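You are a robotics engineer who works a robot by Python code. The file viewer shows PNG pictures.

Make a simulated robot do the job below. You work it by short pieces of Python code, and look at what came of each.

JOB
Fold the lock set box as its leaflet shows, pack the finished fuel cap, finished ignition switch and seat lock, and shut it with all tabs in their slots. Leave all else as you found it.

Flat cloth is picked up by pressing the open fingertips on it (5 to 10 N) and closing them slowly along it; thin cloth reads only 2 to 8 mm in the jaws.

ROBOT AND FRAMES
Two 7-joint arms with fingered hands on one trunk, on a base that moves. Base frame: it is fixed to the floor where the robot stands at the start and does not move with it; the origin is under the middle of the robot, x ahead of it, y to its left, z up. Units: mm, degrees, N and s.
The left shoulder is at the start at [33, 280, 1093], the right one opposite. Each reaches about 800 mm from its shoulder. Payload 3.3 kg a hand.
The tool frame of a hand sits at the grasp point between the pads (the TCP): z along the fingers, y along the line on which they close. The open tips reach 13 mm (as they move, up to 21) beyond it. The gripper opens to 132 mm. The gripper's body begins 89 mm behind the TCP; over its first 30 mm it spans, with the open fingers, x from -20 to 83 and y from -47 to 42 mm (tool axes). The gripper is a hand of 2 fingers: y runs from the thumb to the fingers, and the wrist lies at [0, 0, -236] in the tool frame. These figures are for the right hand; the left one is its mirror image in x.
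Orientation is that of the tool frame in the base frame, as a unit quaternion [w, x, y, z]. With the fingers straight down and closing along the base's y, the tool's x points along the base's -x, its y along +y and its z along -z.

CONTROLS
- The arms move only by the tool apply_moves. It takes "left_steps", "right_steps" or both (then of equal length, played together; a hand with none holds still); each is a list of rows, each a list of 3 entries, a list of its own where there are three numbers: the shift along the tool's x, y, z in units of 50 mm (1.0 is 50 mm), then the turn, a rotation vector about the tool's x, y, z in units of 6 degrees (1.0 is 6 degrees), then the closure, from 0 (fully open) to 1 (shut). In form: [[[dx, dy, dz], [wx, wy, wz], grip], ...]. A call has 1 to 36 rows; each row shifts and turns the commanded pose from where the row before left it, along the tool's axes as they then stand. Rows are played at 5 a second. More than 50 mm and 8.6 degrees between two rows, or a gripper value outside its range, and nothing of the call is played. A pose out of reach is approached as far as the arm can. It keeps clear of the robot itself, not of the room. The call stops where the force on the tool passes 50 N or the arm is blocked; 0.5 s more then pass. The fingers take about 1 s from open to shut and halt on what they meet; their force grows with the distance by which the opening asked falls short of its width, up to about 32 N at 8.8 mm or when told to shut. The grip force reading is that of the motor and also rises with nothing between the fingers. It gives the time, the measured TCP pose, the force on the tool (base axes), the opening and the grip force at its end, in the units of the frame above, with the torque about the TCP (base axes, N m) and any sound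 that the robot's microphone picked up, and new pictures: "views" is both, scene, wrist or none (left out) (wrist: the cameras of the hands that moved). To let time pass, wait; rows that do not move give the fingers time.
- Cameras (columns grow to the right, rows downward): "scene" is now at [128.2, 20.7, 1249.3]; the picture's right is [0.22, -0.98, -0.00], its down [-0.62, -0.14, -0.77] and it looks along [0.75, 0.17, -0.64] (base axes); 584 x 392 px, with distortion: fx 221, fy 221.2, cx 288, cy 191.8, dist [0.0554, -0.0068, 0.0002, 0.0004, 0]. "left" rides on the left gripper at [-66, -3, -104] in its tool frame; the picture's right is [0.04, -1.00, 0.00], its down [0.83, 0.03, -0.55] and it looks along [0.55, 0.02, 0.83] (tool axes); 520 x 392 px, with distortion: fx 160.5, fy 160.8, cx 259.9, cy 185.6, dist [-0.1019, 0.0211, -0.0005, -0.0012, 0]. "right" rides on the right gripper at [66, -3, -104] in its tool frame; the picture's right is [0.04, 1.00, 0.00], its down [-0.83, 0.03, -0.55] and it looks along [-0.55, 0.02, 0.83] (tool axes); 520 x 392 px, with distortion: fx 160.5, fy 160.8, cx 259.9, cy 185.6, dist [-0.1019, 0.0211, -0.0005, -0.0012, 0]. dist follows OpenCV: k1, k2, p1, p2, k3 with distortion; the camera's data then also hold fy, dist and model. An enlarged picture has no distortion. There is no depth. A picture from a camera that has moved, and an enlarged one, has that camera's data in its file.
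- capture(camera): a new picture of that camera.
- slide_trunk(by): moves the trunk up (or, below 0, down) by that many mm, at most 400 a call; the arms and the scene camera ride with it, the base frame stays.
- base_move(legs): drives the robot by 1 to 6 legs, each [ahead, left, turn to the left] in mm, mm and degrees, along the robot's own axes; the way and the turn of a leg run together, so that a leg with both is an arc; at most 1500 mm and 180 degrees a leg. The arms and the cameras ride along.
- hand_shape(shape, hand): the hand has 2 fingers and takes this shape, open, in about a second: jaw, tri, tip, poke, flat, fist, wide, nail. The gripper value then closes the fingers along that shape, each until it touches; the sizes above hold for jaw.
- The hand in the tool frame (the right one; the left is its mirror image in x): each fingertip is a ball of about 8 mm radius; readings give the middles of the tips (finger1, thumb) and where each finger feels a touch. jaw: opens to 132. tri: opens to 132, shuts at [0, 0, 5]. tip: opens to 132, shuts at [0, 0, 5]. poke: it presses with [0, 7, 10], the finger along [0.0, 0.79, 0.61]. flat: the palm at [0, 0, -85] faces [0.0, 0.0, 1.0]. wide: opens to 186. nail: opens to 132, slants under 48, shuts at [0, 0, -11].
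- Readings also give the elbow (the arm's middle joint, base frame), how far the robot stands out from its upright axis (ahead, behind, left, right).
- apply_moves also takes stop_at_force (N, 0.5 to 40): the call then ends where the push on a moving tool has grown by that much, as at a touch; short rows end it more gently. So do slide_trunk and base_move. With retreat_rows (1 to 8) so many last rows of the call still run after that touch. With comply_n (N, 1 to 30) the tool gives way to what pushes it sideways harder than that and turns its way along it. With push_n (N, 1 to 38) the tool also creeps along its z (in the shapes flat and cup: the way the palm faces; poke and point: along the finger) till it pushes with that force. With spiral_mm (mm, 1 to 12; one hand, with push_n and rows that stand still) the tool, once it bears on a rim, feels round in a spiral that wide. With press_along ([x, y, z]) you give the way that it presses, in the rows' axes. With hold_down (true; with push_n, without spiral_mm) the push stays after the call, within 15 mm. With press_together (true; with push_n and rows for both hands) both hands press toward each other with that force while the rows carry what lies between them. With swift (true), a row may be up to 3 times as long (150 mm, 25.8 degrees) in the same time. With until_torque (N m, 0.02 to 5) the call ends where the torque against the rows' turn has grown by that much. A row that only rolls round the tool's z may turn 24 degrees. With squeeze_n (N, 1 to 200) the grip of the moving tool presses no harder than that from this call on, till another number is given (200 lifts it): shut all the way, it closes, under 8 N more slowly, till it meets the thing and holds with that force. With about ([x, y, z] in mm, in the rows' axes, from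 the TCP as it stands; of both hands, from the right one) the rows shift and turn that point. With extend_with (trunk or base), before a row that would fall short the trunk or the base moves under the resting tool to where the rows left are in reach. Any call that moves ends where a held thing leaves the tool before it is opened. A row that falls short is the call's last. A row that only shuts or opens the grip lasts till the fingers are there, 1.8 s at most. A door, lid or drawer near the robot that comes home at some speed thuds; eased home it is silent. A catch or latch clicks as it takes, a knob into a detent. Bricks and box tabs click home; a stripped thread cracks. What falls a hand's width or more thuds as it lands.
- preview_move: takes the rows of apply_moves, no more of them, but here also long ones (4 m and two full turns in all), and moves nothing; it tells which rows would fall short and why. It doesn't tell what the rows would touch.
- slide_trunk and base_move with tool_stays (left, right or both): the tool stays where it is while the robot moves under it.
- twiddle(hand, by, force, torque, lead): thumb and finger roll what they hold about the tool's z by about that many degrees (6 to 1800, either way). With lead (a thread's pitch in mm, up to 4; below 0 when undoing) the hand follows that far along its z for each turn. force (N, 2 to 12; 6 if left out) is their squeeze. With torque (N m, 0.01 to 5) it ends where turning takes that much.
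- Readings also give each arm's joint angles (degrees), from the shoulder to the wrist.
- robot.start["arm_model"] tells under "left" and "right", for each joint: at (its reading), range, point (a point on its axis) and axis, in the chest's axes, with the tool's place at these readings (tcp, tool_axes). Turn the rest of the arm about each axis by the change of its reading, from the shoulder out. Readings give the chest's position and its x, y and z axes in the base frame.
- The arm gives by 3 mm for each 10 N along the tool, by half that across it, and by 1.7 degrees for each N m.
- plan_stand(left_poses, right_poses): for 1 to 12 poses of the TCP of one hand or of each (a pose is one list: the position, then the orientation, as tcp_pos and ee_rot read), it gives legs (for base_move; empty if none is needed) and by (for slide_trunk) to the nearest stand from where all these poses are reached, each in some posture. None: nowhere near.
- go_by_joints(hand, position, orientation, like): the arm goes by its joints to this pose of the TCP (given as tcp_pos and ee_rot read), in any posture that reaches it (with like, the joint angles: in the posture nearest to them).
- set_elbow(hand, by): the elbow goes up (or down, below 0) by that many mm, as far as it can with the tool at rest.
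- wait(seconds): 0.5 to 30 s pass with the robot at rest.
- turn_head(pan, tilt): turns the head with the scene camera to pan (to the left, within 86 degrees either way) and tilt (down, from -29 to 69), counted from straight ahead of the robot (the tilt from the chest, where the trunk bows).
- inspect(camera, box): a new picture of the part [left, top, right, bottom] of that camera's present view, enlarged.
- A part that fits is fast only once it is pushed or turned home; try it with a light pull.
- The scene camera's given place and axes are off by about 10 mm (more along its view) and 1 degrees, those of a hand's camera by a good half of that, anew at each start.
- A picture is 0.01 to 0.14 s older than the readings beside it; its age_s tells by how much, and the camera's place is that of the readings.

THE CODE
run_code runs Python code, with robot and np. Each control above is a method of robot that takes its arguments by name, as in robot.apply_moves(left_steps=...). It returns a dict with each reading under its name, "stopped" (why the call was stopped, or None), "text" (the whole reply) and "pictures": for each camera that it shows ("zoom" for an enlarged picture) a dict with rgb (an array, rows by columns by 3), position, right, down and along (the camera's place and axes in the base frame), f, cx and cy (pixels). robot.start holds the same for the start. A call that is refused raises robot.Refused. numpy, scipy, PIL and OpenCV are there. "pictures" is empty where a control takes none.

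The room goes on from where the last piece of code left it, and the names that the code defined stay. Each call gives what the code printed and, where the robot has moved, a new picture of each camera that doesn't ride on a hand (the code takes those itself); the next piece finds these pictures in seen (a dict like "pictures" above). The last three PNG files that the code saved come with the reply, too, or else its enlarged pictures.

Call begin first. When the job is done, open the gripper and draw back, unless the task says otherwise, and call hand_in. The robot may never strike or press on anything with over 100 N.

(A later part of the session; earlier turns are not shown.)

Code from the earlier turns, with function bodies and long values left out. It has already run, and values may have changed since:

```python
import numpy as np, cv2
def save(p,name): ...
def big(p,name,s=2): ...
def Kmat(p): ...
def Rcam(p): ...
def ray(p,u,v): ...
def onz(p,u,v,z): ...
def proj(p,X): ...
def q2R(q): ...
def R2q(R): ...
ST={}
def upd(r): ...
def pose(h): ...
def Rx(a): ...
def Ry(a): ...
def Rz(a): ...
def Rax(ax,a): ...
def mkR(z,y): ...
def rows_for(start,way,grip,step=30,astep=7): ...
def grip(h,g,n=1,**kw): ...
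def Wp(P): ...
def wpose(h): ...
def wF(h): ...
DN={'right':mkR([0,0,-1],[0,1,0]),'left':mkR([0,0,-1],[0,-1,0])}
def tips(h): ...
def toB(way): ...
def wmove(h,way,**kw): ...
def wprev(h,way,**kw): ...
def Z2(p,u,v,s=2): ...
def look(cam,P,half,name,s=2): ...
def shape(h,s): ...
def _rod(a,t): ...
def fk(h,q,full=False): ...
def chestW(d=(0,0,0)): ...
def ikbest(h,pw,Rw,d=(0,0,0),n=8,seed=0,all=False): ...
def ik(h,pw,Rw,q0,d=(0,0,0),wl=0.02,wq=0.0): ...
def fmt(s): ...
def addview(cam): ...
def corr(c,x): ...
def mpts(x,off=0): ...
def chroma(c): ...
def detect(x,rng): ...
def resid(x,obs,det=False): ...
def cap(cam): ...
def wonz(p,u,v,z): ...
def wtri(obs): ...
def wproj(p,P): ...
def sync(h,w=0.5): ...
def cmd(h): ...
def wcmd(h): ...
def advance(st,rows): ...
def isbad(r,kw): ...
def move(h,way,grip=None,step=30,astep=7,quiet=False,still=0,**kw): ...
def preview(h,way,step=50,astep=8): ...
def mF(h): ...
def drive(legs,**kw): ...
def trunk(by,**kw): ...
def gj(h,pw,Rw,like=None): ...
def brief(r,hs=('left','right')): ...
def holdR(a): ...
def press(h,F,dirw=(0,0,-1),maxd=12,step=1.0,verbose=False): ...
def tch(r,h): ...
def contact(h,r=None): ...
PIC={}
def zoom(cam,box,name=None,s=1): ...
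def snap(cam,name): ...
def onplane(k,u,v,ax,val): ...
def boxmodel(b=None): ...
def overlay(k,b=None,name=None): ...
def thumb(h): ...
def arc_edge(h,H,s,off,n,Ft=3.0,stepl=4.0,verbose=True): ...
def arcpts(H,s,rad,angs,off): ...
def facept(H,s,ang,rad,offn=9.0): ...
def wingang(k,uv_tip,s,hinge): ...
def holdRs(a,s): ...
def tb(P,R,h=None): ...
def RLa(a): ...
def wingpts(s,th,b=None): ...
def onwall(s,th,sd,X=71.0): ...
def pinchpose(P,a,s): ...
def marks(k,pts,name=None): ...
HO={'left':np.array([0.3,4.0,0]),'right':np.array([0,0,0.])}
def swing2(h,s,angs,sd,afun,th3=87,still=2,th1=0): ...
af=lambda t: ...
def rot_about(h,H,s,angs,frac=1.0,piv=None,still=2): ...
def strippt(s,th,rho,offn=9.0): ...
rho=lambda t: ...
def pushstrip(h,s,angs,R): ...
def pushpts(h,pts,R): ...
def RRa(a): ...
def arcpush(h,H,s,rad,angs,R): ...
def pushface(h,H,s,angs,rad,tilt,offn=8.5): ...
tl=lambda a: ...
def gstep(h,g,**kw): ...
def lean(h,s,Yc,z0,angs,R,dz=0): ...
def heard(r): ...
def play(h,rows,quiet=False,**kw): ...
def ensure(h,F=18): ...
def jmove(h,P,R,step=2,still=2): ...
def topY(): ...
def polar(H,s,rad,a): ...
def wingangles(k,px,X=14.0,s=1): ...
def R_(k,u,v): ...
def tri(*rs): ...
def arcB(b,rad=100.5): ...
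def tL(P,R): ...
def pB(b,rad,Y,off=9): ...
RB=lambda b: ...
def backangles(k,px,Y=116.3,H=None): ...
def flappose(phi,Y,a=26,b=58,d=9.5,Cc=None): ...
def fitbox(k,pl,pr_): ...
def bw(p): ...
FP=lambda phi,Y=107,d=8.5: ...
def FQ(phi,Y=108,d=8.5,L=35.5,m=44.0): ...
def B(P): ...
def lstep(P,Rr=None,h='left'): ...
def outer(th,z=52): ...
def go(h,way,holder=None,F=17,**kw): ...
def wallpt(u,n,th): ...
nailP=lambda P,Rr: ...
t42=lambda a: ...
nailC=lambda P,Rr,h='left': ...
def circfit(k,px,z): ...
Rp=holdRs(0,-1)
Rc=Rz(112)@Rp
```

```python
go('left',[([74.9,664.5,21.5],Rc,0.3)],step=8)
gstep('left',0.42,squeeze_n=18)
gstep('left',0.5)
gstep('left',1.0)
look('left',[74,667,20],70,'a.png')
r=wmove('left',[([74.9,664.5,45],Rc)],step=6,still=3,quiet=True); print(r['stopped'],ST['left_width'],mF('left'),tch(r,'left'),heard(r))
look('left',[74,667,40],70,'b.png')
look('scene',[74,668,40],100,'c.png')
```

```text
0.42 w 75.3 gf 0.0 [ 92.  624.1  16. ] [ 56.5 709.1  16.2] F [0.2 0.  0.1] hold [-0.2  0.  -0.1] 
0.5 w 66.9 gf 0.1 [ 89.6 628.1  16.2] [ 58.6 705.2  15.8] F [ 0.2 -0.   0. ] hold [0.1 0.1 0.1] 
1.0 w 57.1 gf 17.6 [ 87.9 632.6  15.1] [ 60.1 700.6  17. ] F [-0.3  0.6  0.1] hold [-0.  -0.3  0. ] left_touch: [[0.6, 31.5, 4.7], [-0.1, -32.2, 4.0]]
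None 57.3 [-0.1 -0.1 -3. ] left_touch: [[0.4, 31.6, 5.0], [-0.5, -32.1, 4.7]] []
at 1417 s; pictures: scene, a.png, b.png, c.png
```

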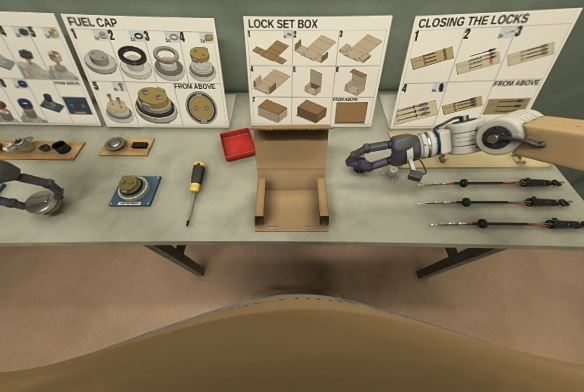

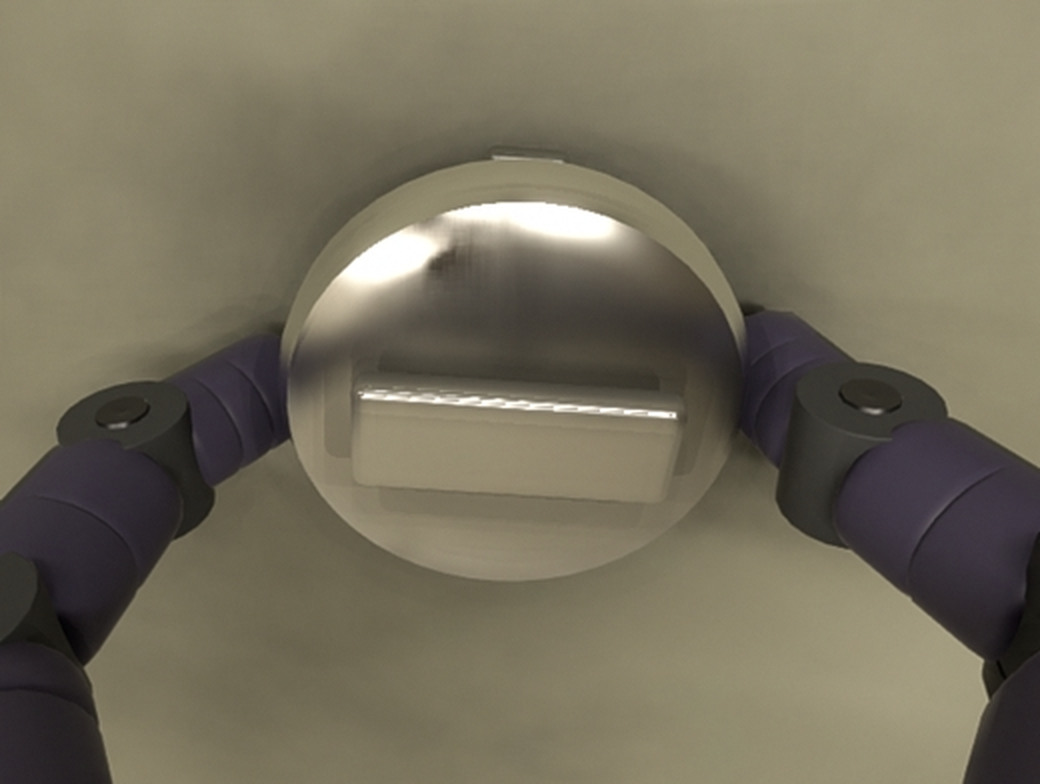

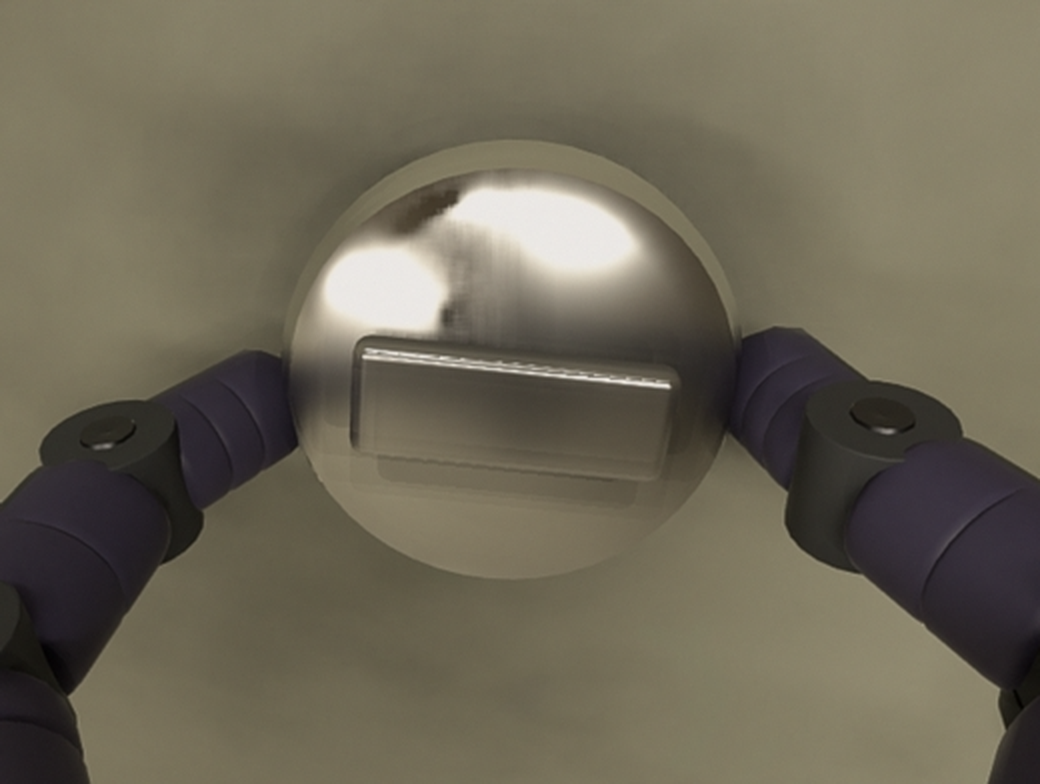

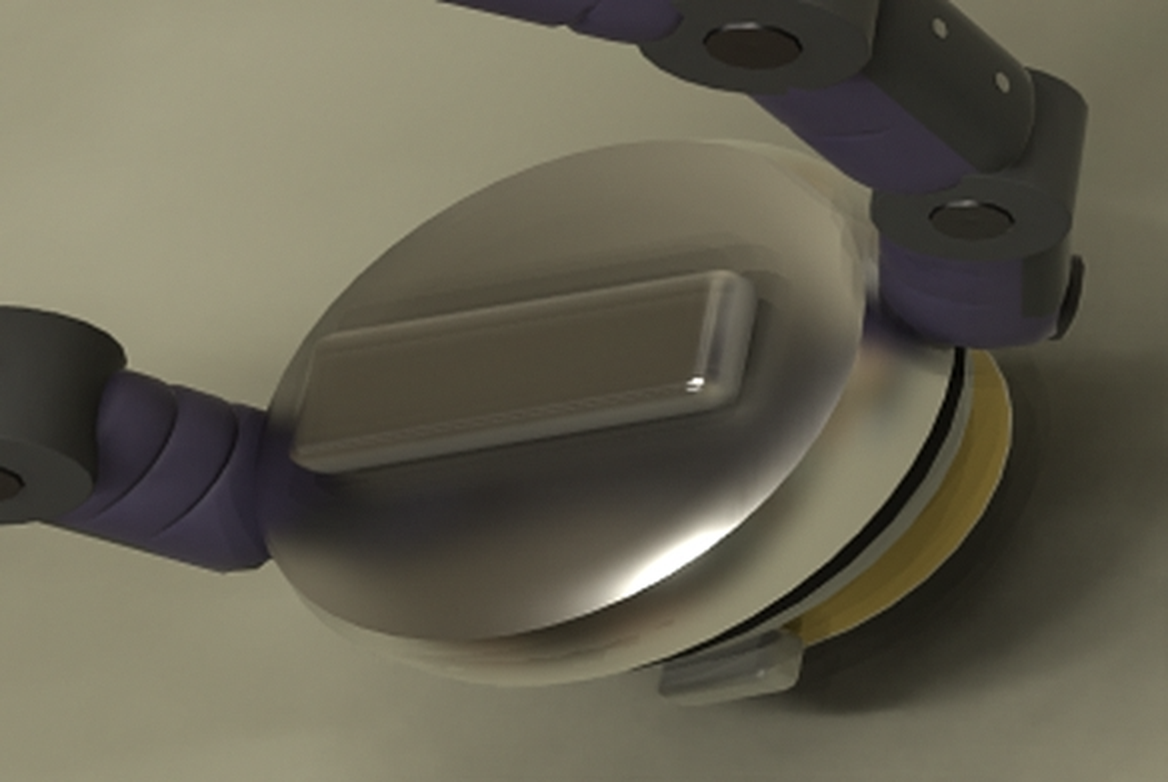

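```python
r=robot.wait(seconds=1.5); upd(r); print(r['text'])
look('left',[74,667,40],70,'a.png')
look('scene',[74,668,40],100,'b.png')
```

```text
time_s: 1418.4
left_tcp_pos: [616.2, 740.0, 845.6]
left_ee_rot: [0.001, 0.974, 0.226, 0.0]
left_force: [0.4, 0.1, -2.7]
left_mean force: [0.14, -0.06, -2.85]
left_moment: [-0.01, 0.02, 0.0]
left_width: 57.3
left_grip_force: 18.0
left_shape: jaw
left_fingertips: [[-0.1, 36.5, 5.5], [-0.2, -36.9, 3.4]]
left_touch: [[-0.6, 31.3, 5.5], [0.2, -32.2, 4.0]]
left_joint angles: [86.0, 46.5, -136.3, 22.6, -60.9, 43.1, 10.2]
left_elbow: [480.7, 561.3, 1183.9]
right_tcp_pos: [751.7, -44.1, 912.0]
right_ee_rot: [-0.02, -0.029, 0.818, 0.574]
right_force: [-0.5, -0.3, 0.2]
right_mean force: [0.12, 0.02, 0.12]
right_moment: [0.0, 0.01, -0.02]
right_width: 0.1
right_grip_force: 31.9
right_shape: jaw
right_fingertips: [[-0.7, 3.3, 5.1], [-0.3, -5.8, 2.1]]
right_joint angles: [69.8, 44.4, -99.1, 71.3, -17.4, 51.9, 48.2]
right_elbow: [564.1, -378.3, 1137.9]
trunk travel left (down, up): [-506.0, 255.0]
robot x, y, heading: [289.7, 68.1, 5.2]
stands out: [496.0, 300.0, 714.0, 528.0]
chest position: [297.9, 66.5, 1225.2]
chest axes: [[0.9957, 0.0903, -0.0224], [-0.0903, 0.9959, -0.0012], [0.0222, 0.0032, 0.9997]]
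head pan, tilt: [0.0, 58.0]
at 1418 s; pictures: scene, a.png, b.png
```

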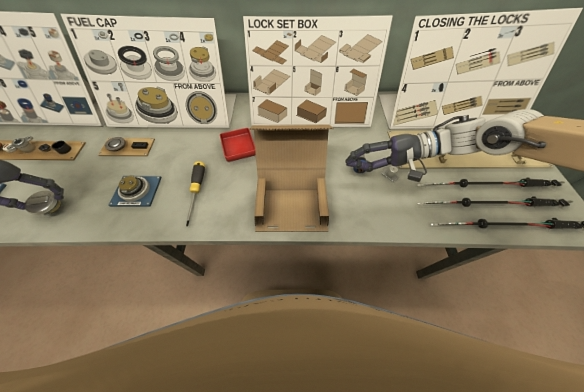

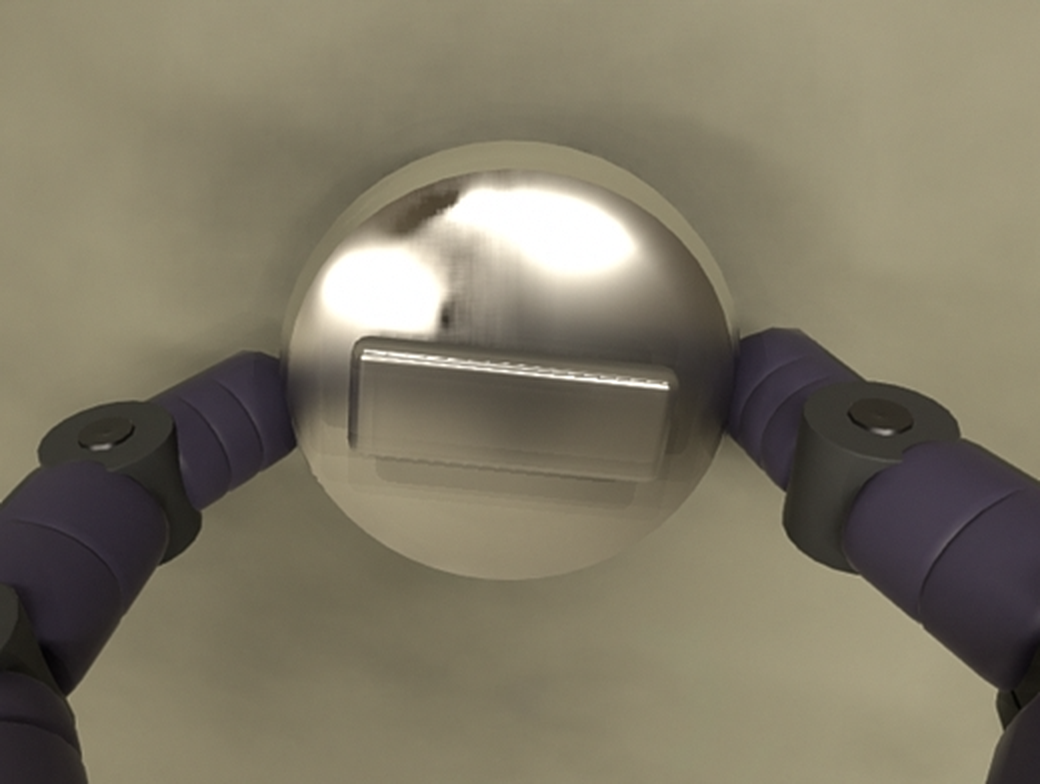

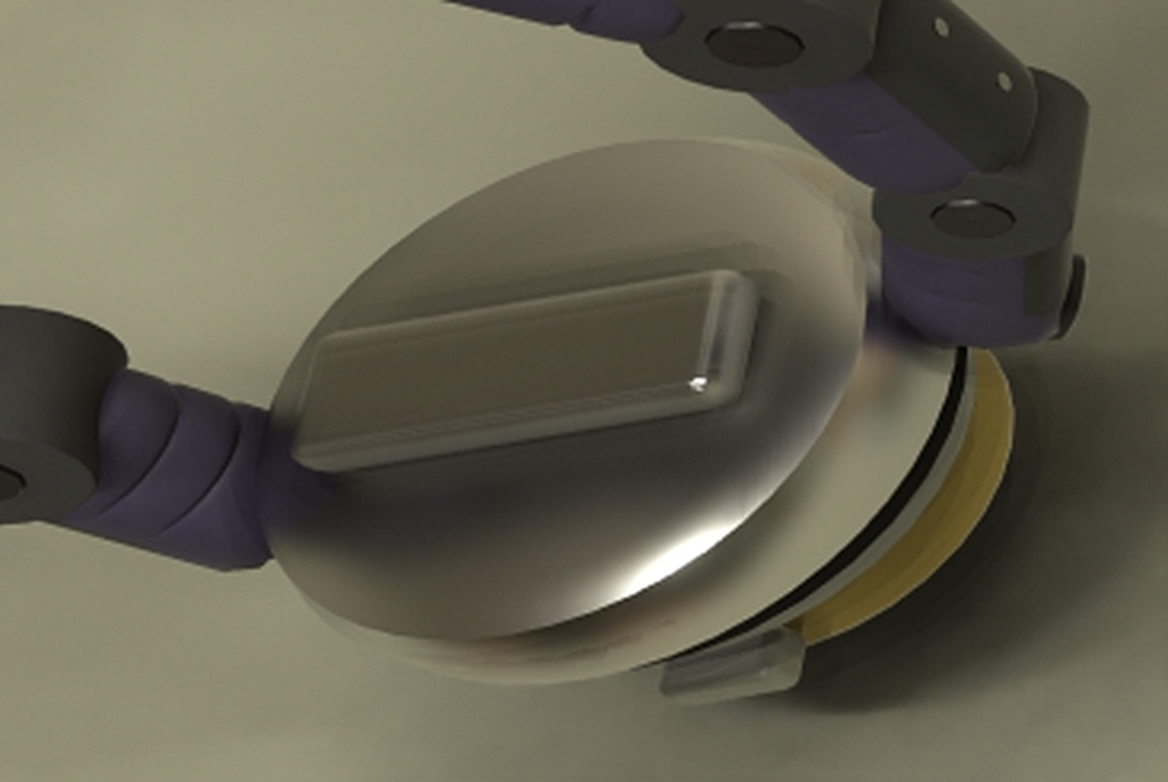

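```python
def chk(h,r): print(np.round(wpose(h)[0],1),'w',ST[h+'_width'],'F',mF(h),tch(r,h),heard(r),r['stopped'] or '')
r=wmove('left',[([74.9,664.5,60],Rc)],step=5,still=0,quiet=True)
r=wmove('left',[([74.9,664.5,115],Rc)],step=8,still=2,quiet=True); chk('left',r)
look('left',wpose('left')[0],70,'a.png')
```

```text
[ 73.9 666.1 115.9] w 57.3 F [-0.1  0.  -3. ] left_touch: [[0.3, 31.4, 4.9], [-0.3, -31.8, 3.6]] []
at 1422 s; pictures: scene, a.png
```

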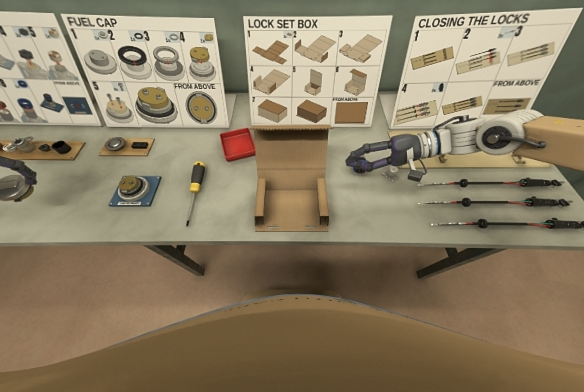

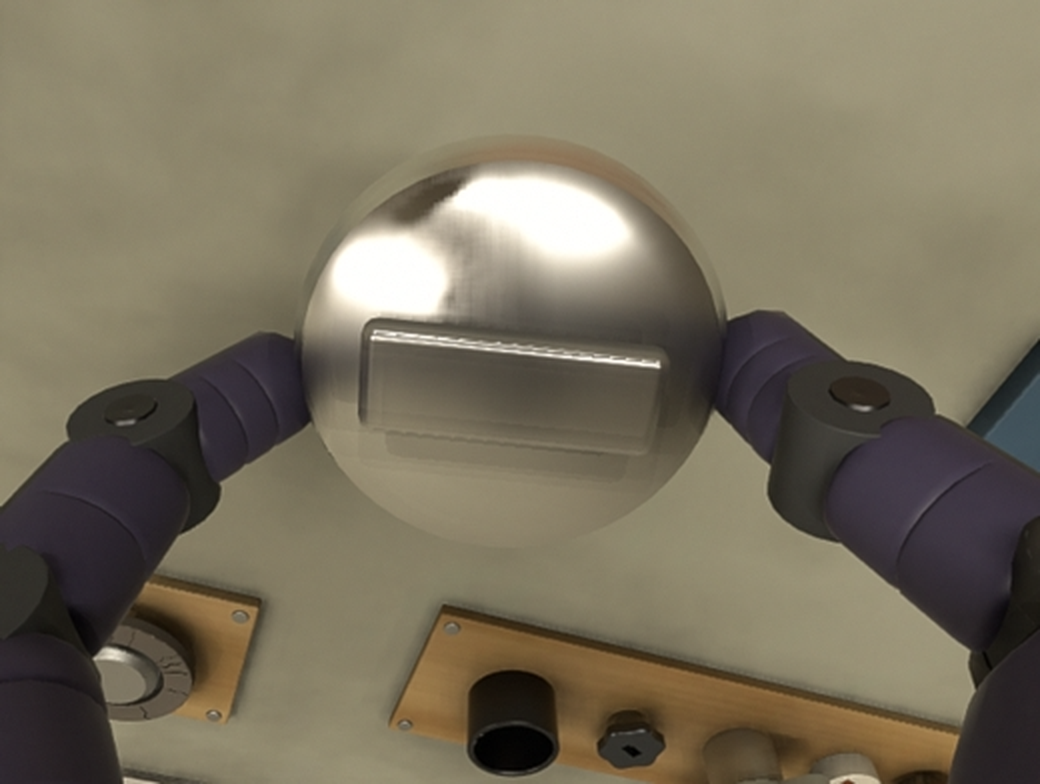

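```python
r=wmove('left',[([55,560,115],Rz(105)@Rp),([50,330,118],Rz(55)@Rp)],step=14,astep=3,still=2,quiet=True); chk('left',r)
assert not r['stopped']
PC=bw([53,36,0])+HO['left']*[1,0.6,0]
r=wmove('left',[([55,190,122],Rz(20)@Rp),([PC[0],PC[1],122],Rp)],step=12,astep=3,still=2,quiet=True); chk('left',r)
look('left',wpose('left')[0],110,'a.png')
look('scene',bw([70,0,60]),200,'b.png')
```

```text
[ 49.8 331.7 119.8] w 57.3 F [-0.1 -0.1 -2.8] left_touch: [[0.3, 31.3, 5.3], [0.6, -31.6, 4.2]] [] 
[ 59.6  62.3 120.4] w 57.3 F [ 0.1  0.  -3. ] left_touch: [[-0.3, 31.7, 5.1], [0.2, -32.0, 4.6]] []
at 1434 s; pictures: scene, a.png, b.png
```

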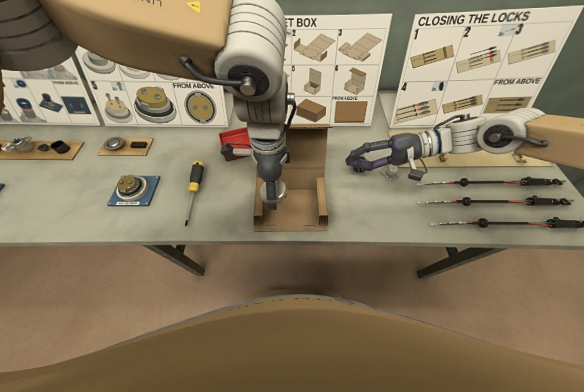

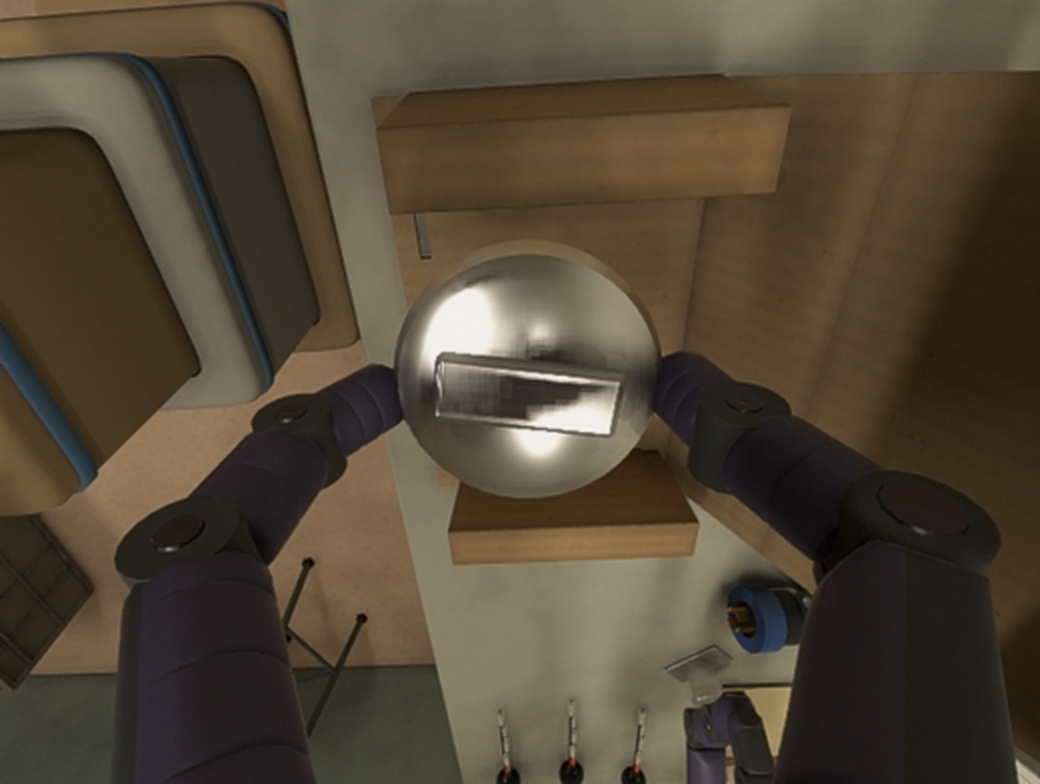

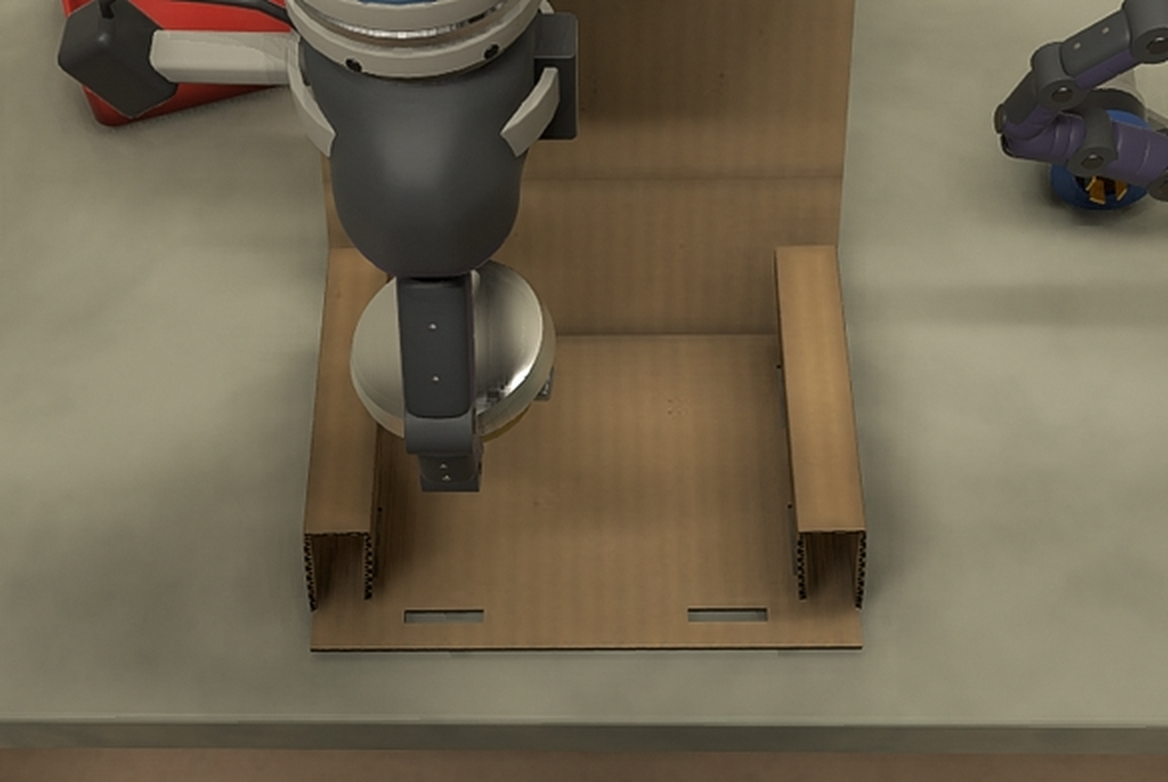

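```python
for u,v in [(392,213),(776,193),(378,127),(790,106),(450,531),(698,522),(455,563),(694,554)]: print(np.round(onplane('a',u,v,2,65.7),1))
for u,v in [(420,259),(431,258),(372,99)]: print(np.round(onplane('a',u,v,2,3),1))
print(circfit('a',[(397,370),(525,240),(661,365),(432,278),(625,280)],120.4-7))
```

```text
[24.6 92.1 65.7]
[136.7  93.   65.7]
[ 24.7 114.4  65.7]
[135.  114.8  65.7]
[ 26.6 -44.2  65.7]
[136.6 -43.7  65.7]
[ 26.6 -66.1  65.7]
[138.3 -65.1  65.7]
[18.8 58.2  3. ]
[23.7 58.5  3. ]
[  9.7 118.1   3. ]
(array([62.6, 63.6]), np.float64(32.5), 0.32)
at 1434 s; pictures: none, as the robot has not moved
```

```python
p,_=wcmd('left'); print(p)
q=p+[3,-11,0]
r=wmove('left',[(q,Rp),([q[0],q[1],50],Rp)],step=8,still=2,quiet=True); chk('left',r)
assert not r['stopped']
r=wmove('left',[([q[0],q[1]+7,36],Rp)],step=4,still=2,quiet=True); chk('left',r)
look('left',wpose('left')[0],110,'a.png')
look('scene',bw([70,0,30]),150,'b.png')
```

```text
[ 60.4  60.7 122. ]
[63.9 51.7 49.9] w 56.7 F [ 0.3 -0.1 -3.4] left_touch: [[-0.3, 30.3, 4.9], [0.6, -32.2, 3.7]] [] 
[63.3 57.6 36.9] w 56.7 F [-0.1 -0.1 -3. ] left_touch: [[0.4, 31.2, 5.4], [0.2, -32.0, 3.4]] []
at 1438 s; pictures: scene, a.png, b.png
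```

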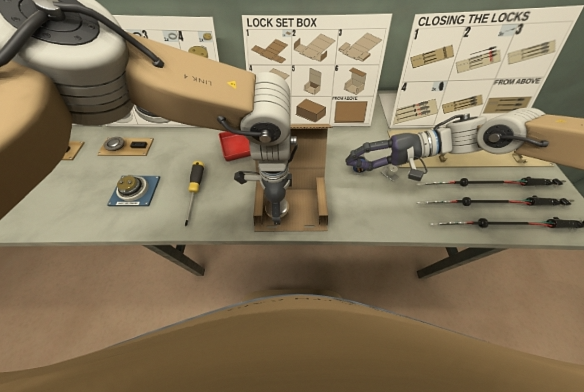

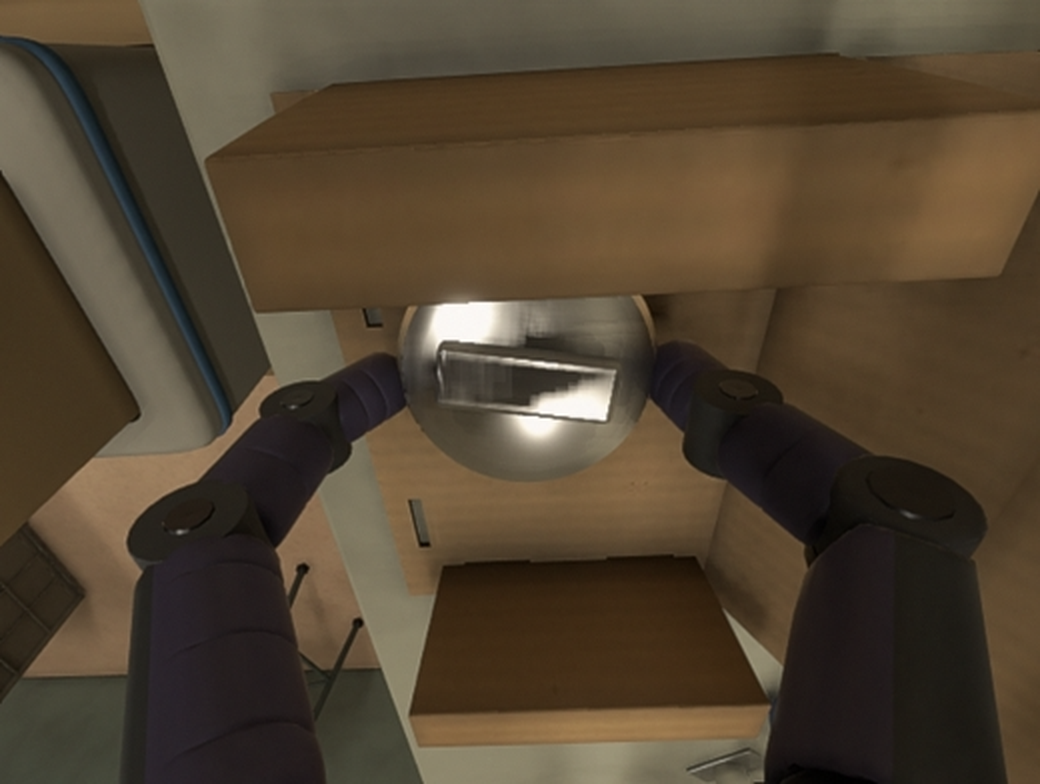

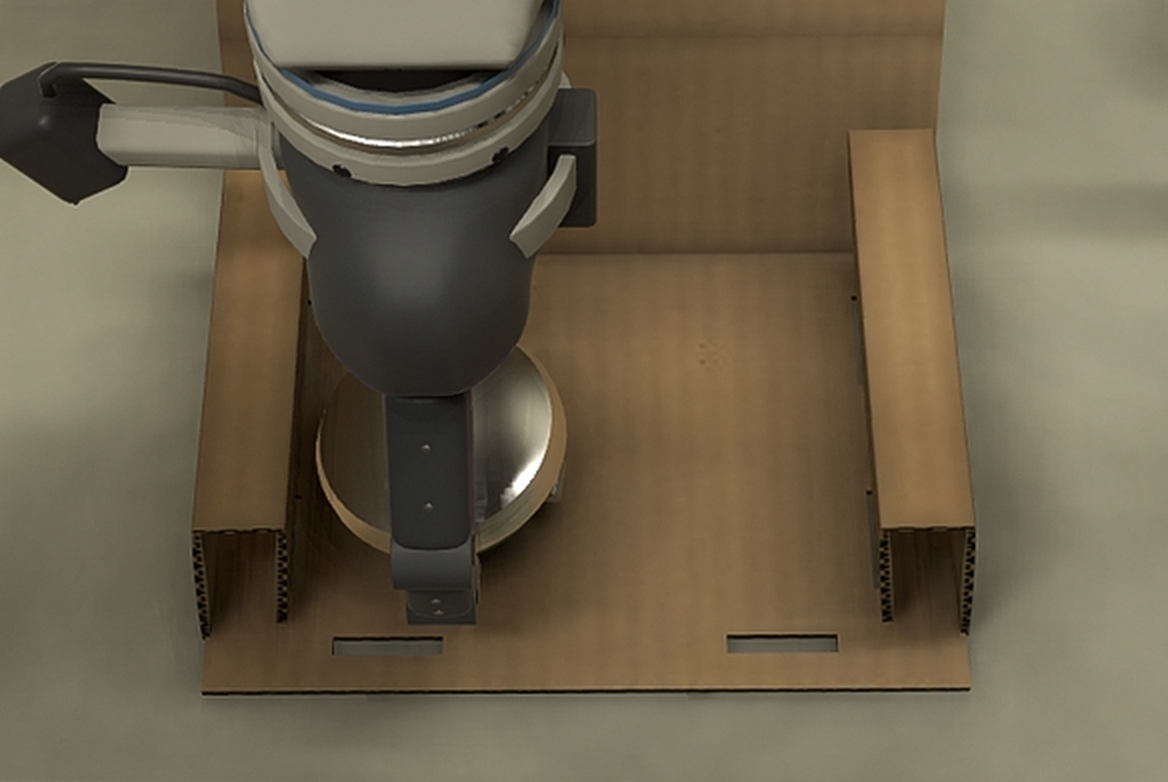

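```python
p,_=wcmd('left')
for z in (32,30,28.5,27,26,25):
    r=wmove('left',[([p[0],p[1]+0.5,z],Rp)],step=2,still=3,quiet=True); chk('left',r)
    if mF('left')[2]>-0.3 or r['stopped']: break
look('scene',bw([70,0,30]),150,'b.png')
```

```text
[63.  59.4 32.3] w 56.7 F [ 0.3 -0.3  0.4] left_touch: [[0.2, 31.0, 4.7], [-0.1, -32.7, 4.2]] []
at 1439 s; pictures: scene, b.png
```

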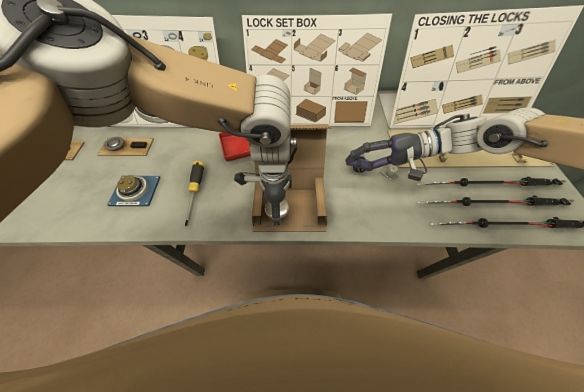

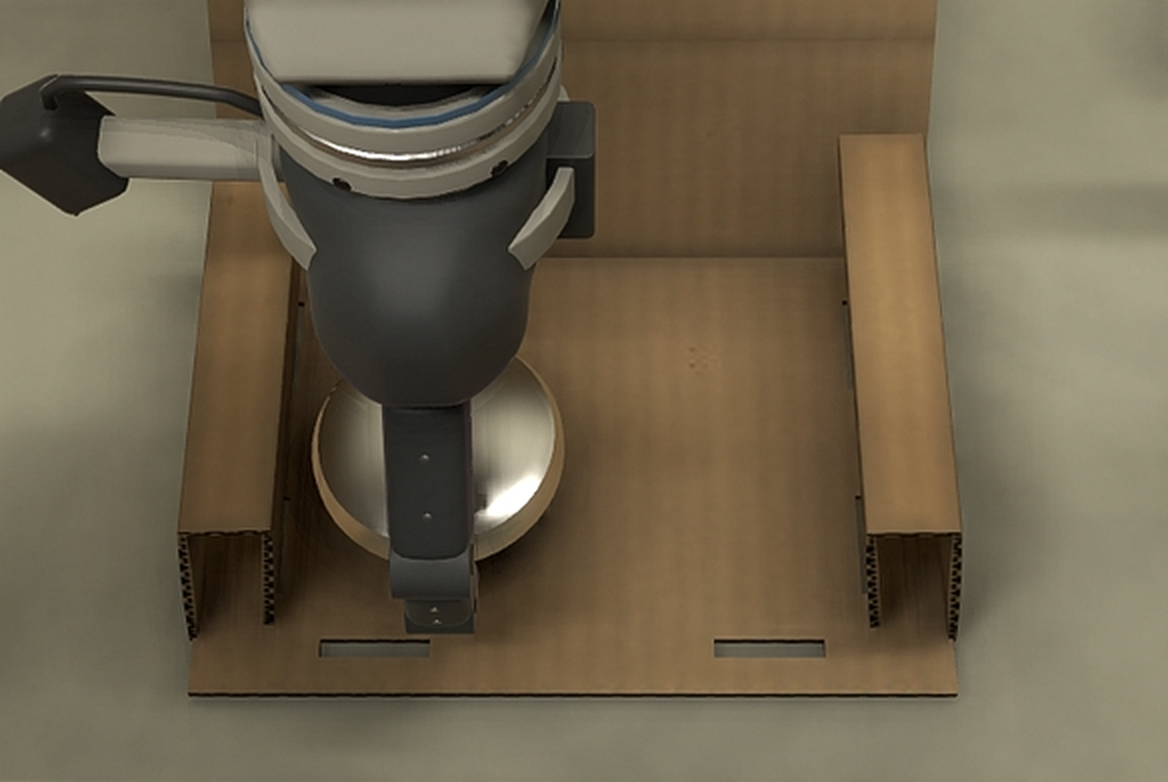

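```python
p,_=wcmd('left')
r=wmove('left',[(p-[0,0,1],Rp)],step=2,still=3,quiet=True); chk('left',r)
look('left',wpose('left')[0],110,'a.png')
if mF('left')[2]>1:
    for g in (0.58,0.52,0.46,0.42): gstep('left',g)
    look('left',wpose('left')[0],110,'c.png')
look('scene',bw([70,0,30]),150,'b.png')
```

```text
[63.3 59.2 31.8] w 56.7 F [0.2 0.  0.2] left_touch: [[0.5, 30.7, 5.5], [0.2, -31.8, 3.7]] []
at 1440 s; pictures: scene, a.png, b.png
```

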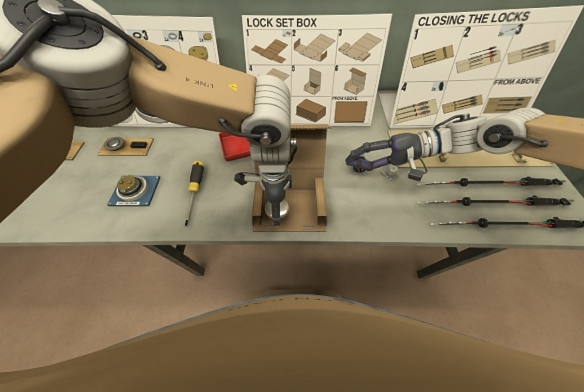

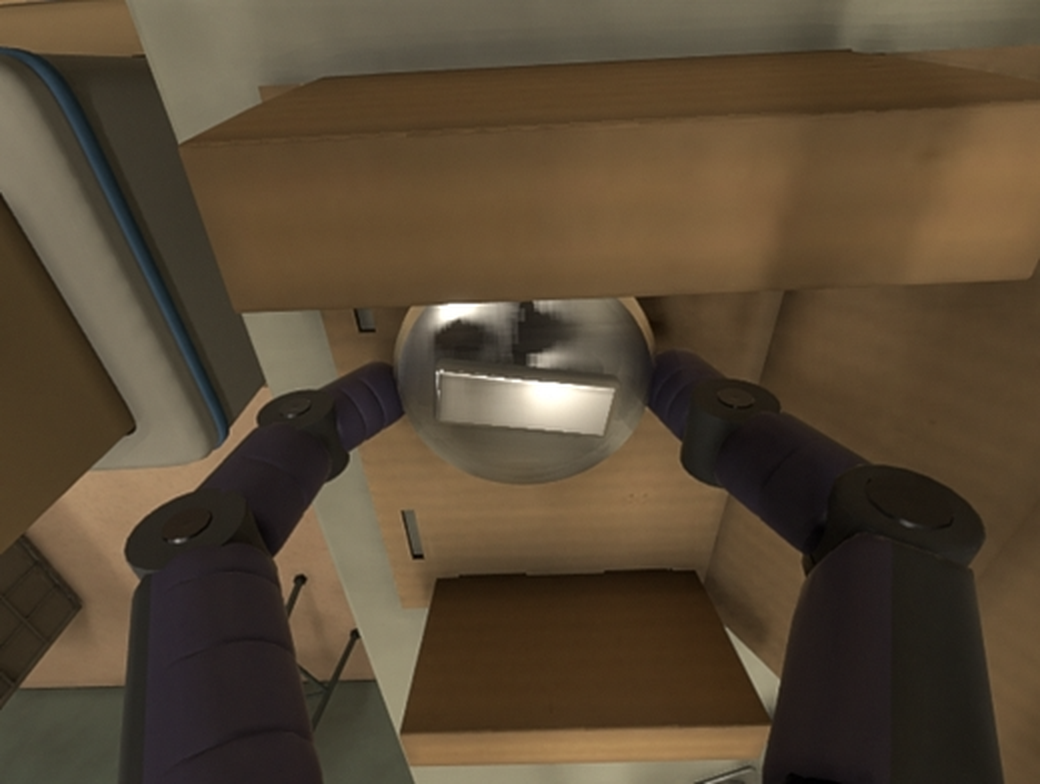

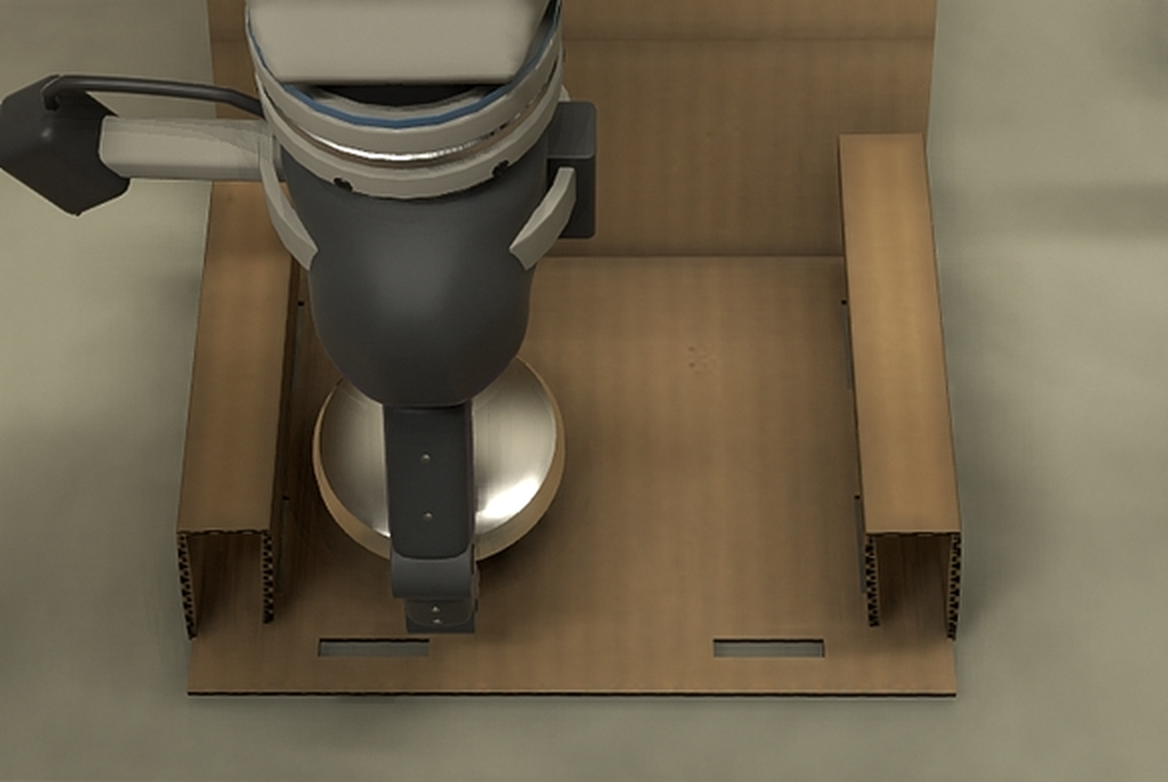

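```python
for k in range(6):
    p,_=wcmd('left')
    r=wmove('left',[(p-[0,0,1],Rp)],step=2,still=3,quiet=True); chk('left',r)
    if mF('left')[2]>1.3 or r['stopped']: break
for g in (0.58,0.52,0.46,0.42): gstep('left',g)
look('left',wpose('left')[0],110,'a.png')
look('scene',bw([70,0,30]),150,'b.png')
```

```text
[63.  59.6 31.9] w 56.7 F [ 0.2 -0.5  2.4] left_touch: [[-0.3, 31.5, 4.7], [-0.3, -32.3, 3.5]] [] 
0.58 w 57.8 gf 7.9 [26.7 58.9 26.4] [99.7 59.8 26.8] F [ 0.2 -0.1 -0.3] hold [ 0.1  0.1 -0.1] left_touch: [[0.1, 32.0, 5.6], [0.2, -31.1, 5.9]]
0.52 w 63.6 gf 0.1 [22.9 58.7 25.9] [103.8  59.3  27.3] F [ 0.3 -0.2 -0.1] hold [ 0.1  0.  -0.1] 
0.46 w 70.6 gf 0.0 [19.8 59.4 27.3] [107.4  58.9  27.1] F [ 0.1  0.2 -0.2] hold [-0.1 -0.2  0.1] 
0.42 w 75.8 gf 0.1 [17.5 59.1 27.4] [110.   59.9  27.3] F [ 0.1 -0.   0.1] hold [-0.2 -0.2  0.2]
at 1446 s; pictures: scene, a.png, b.png
```

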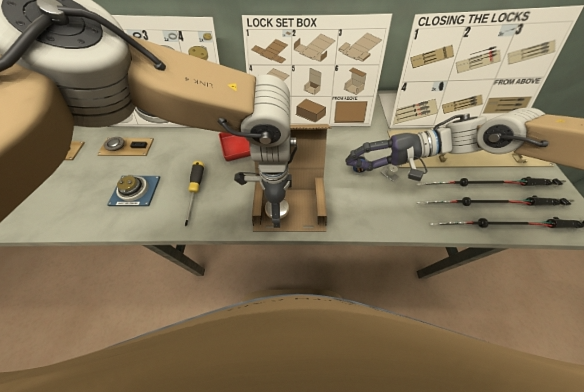

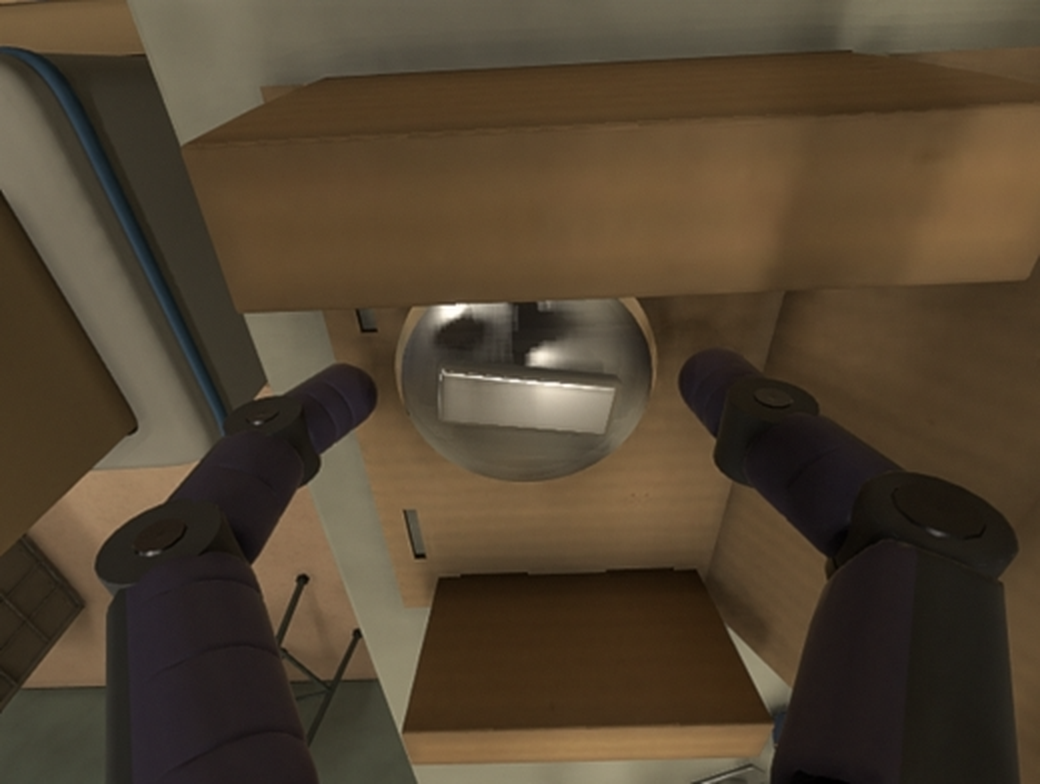

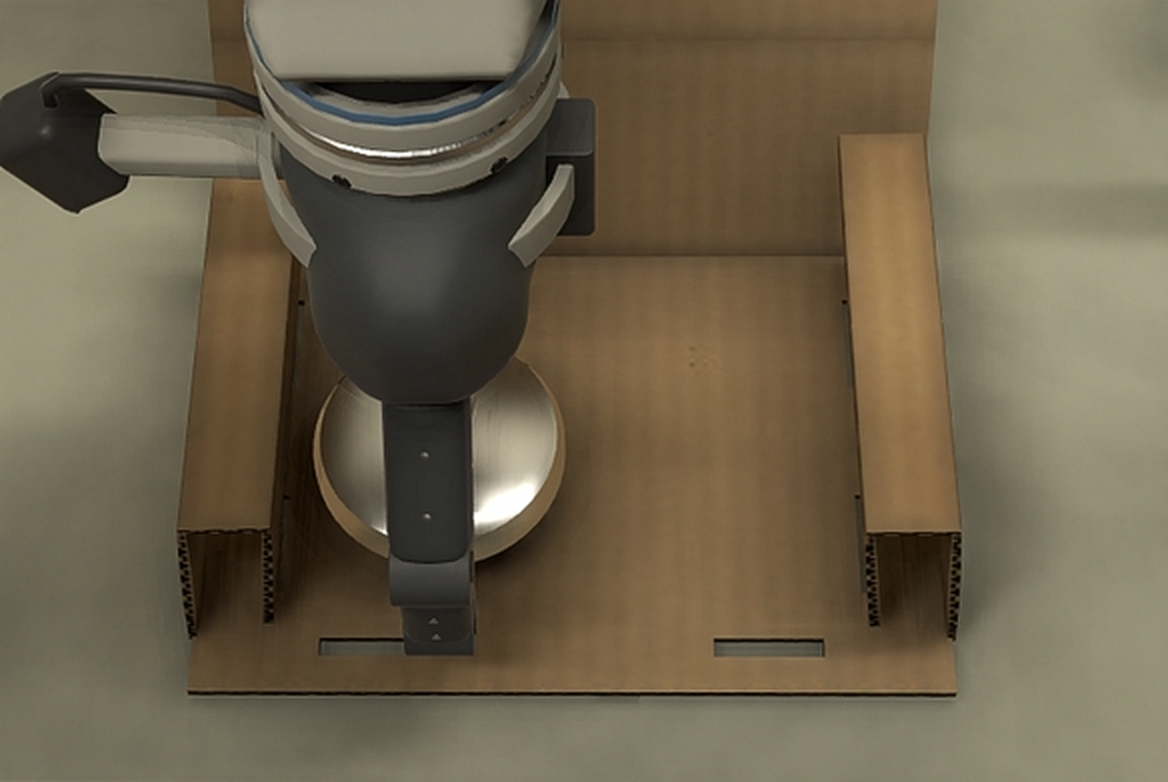

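```python
p,_=wcmd('left')
go('left',[(p+[-2,0,40],Rp),(p+[-12,0,100],Rp)],step=12)
look('left',bw([70,0,20]),110,'c.png')
go('left',[([20,200,170],Rz(30)@Rp),([20,380,200],DN['left'])],step=30)
look('scene',bw([70,0,30]),150,'b.png')
```

```text
at 1454 s; pictures: scene, c.png, b.png
```

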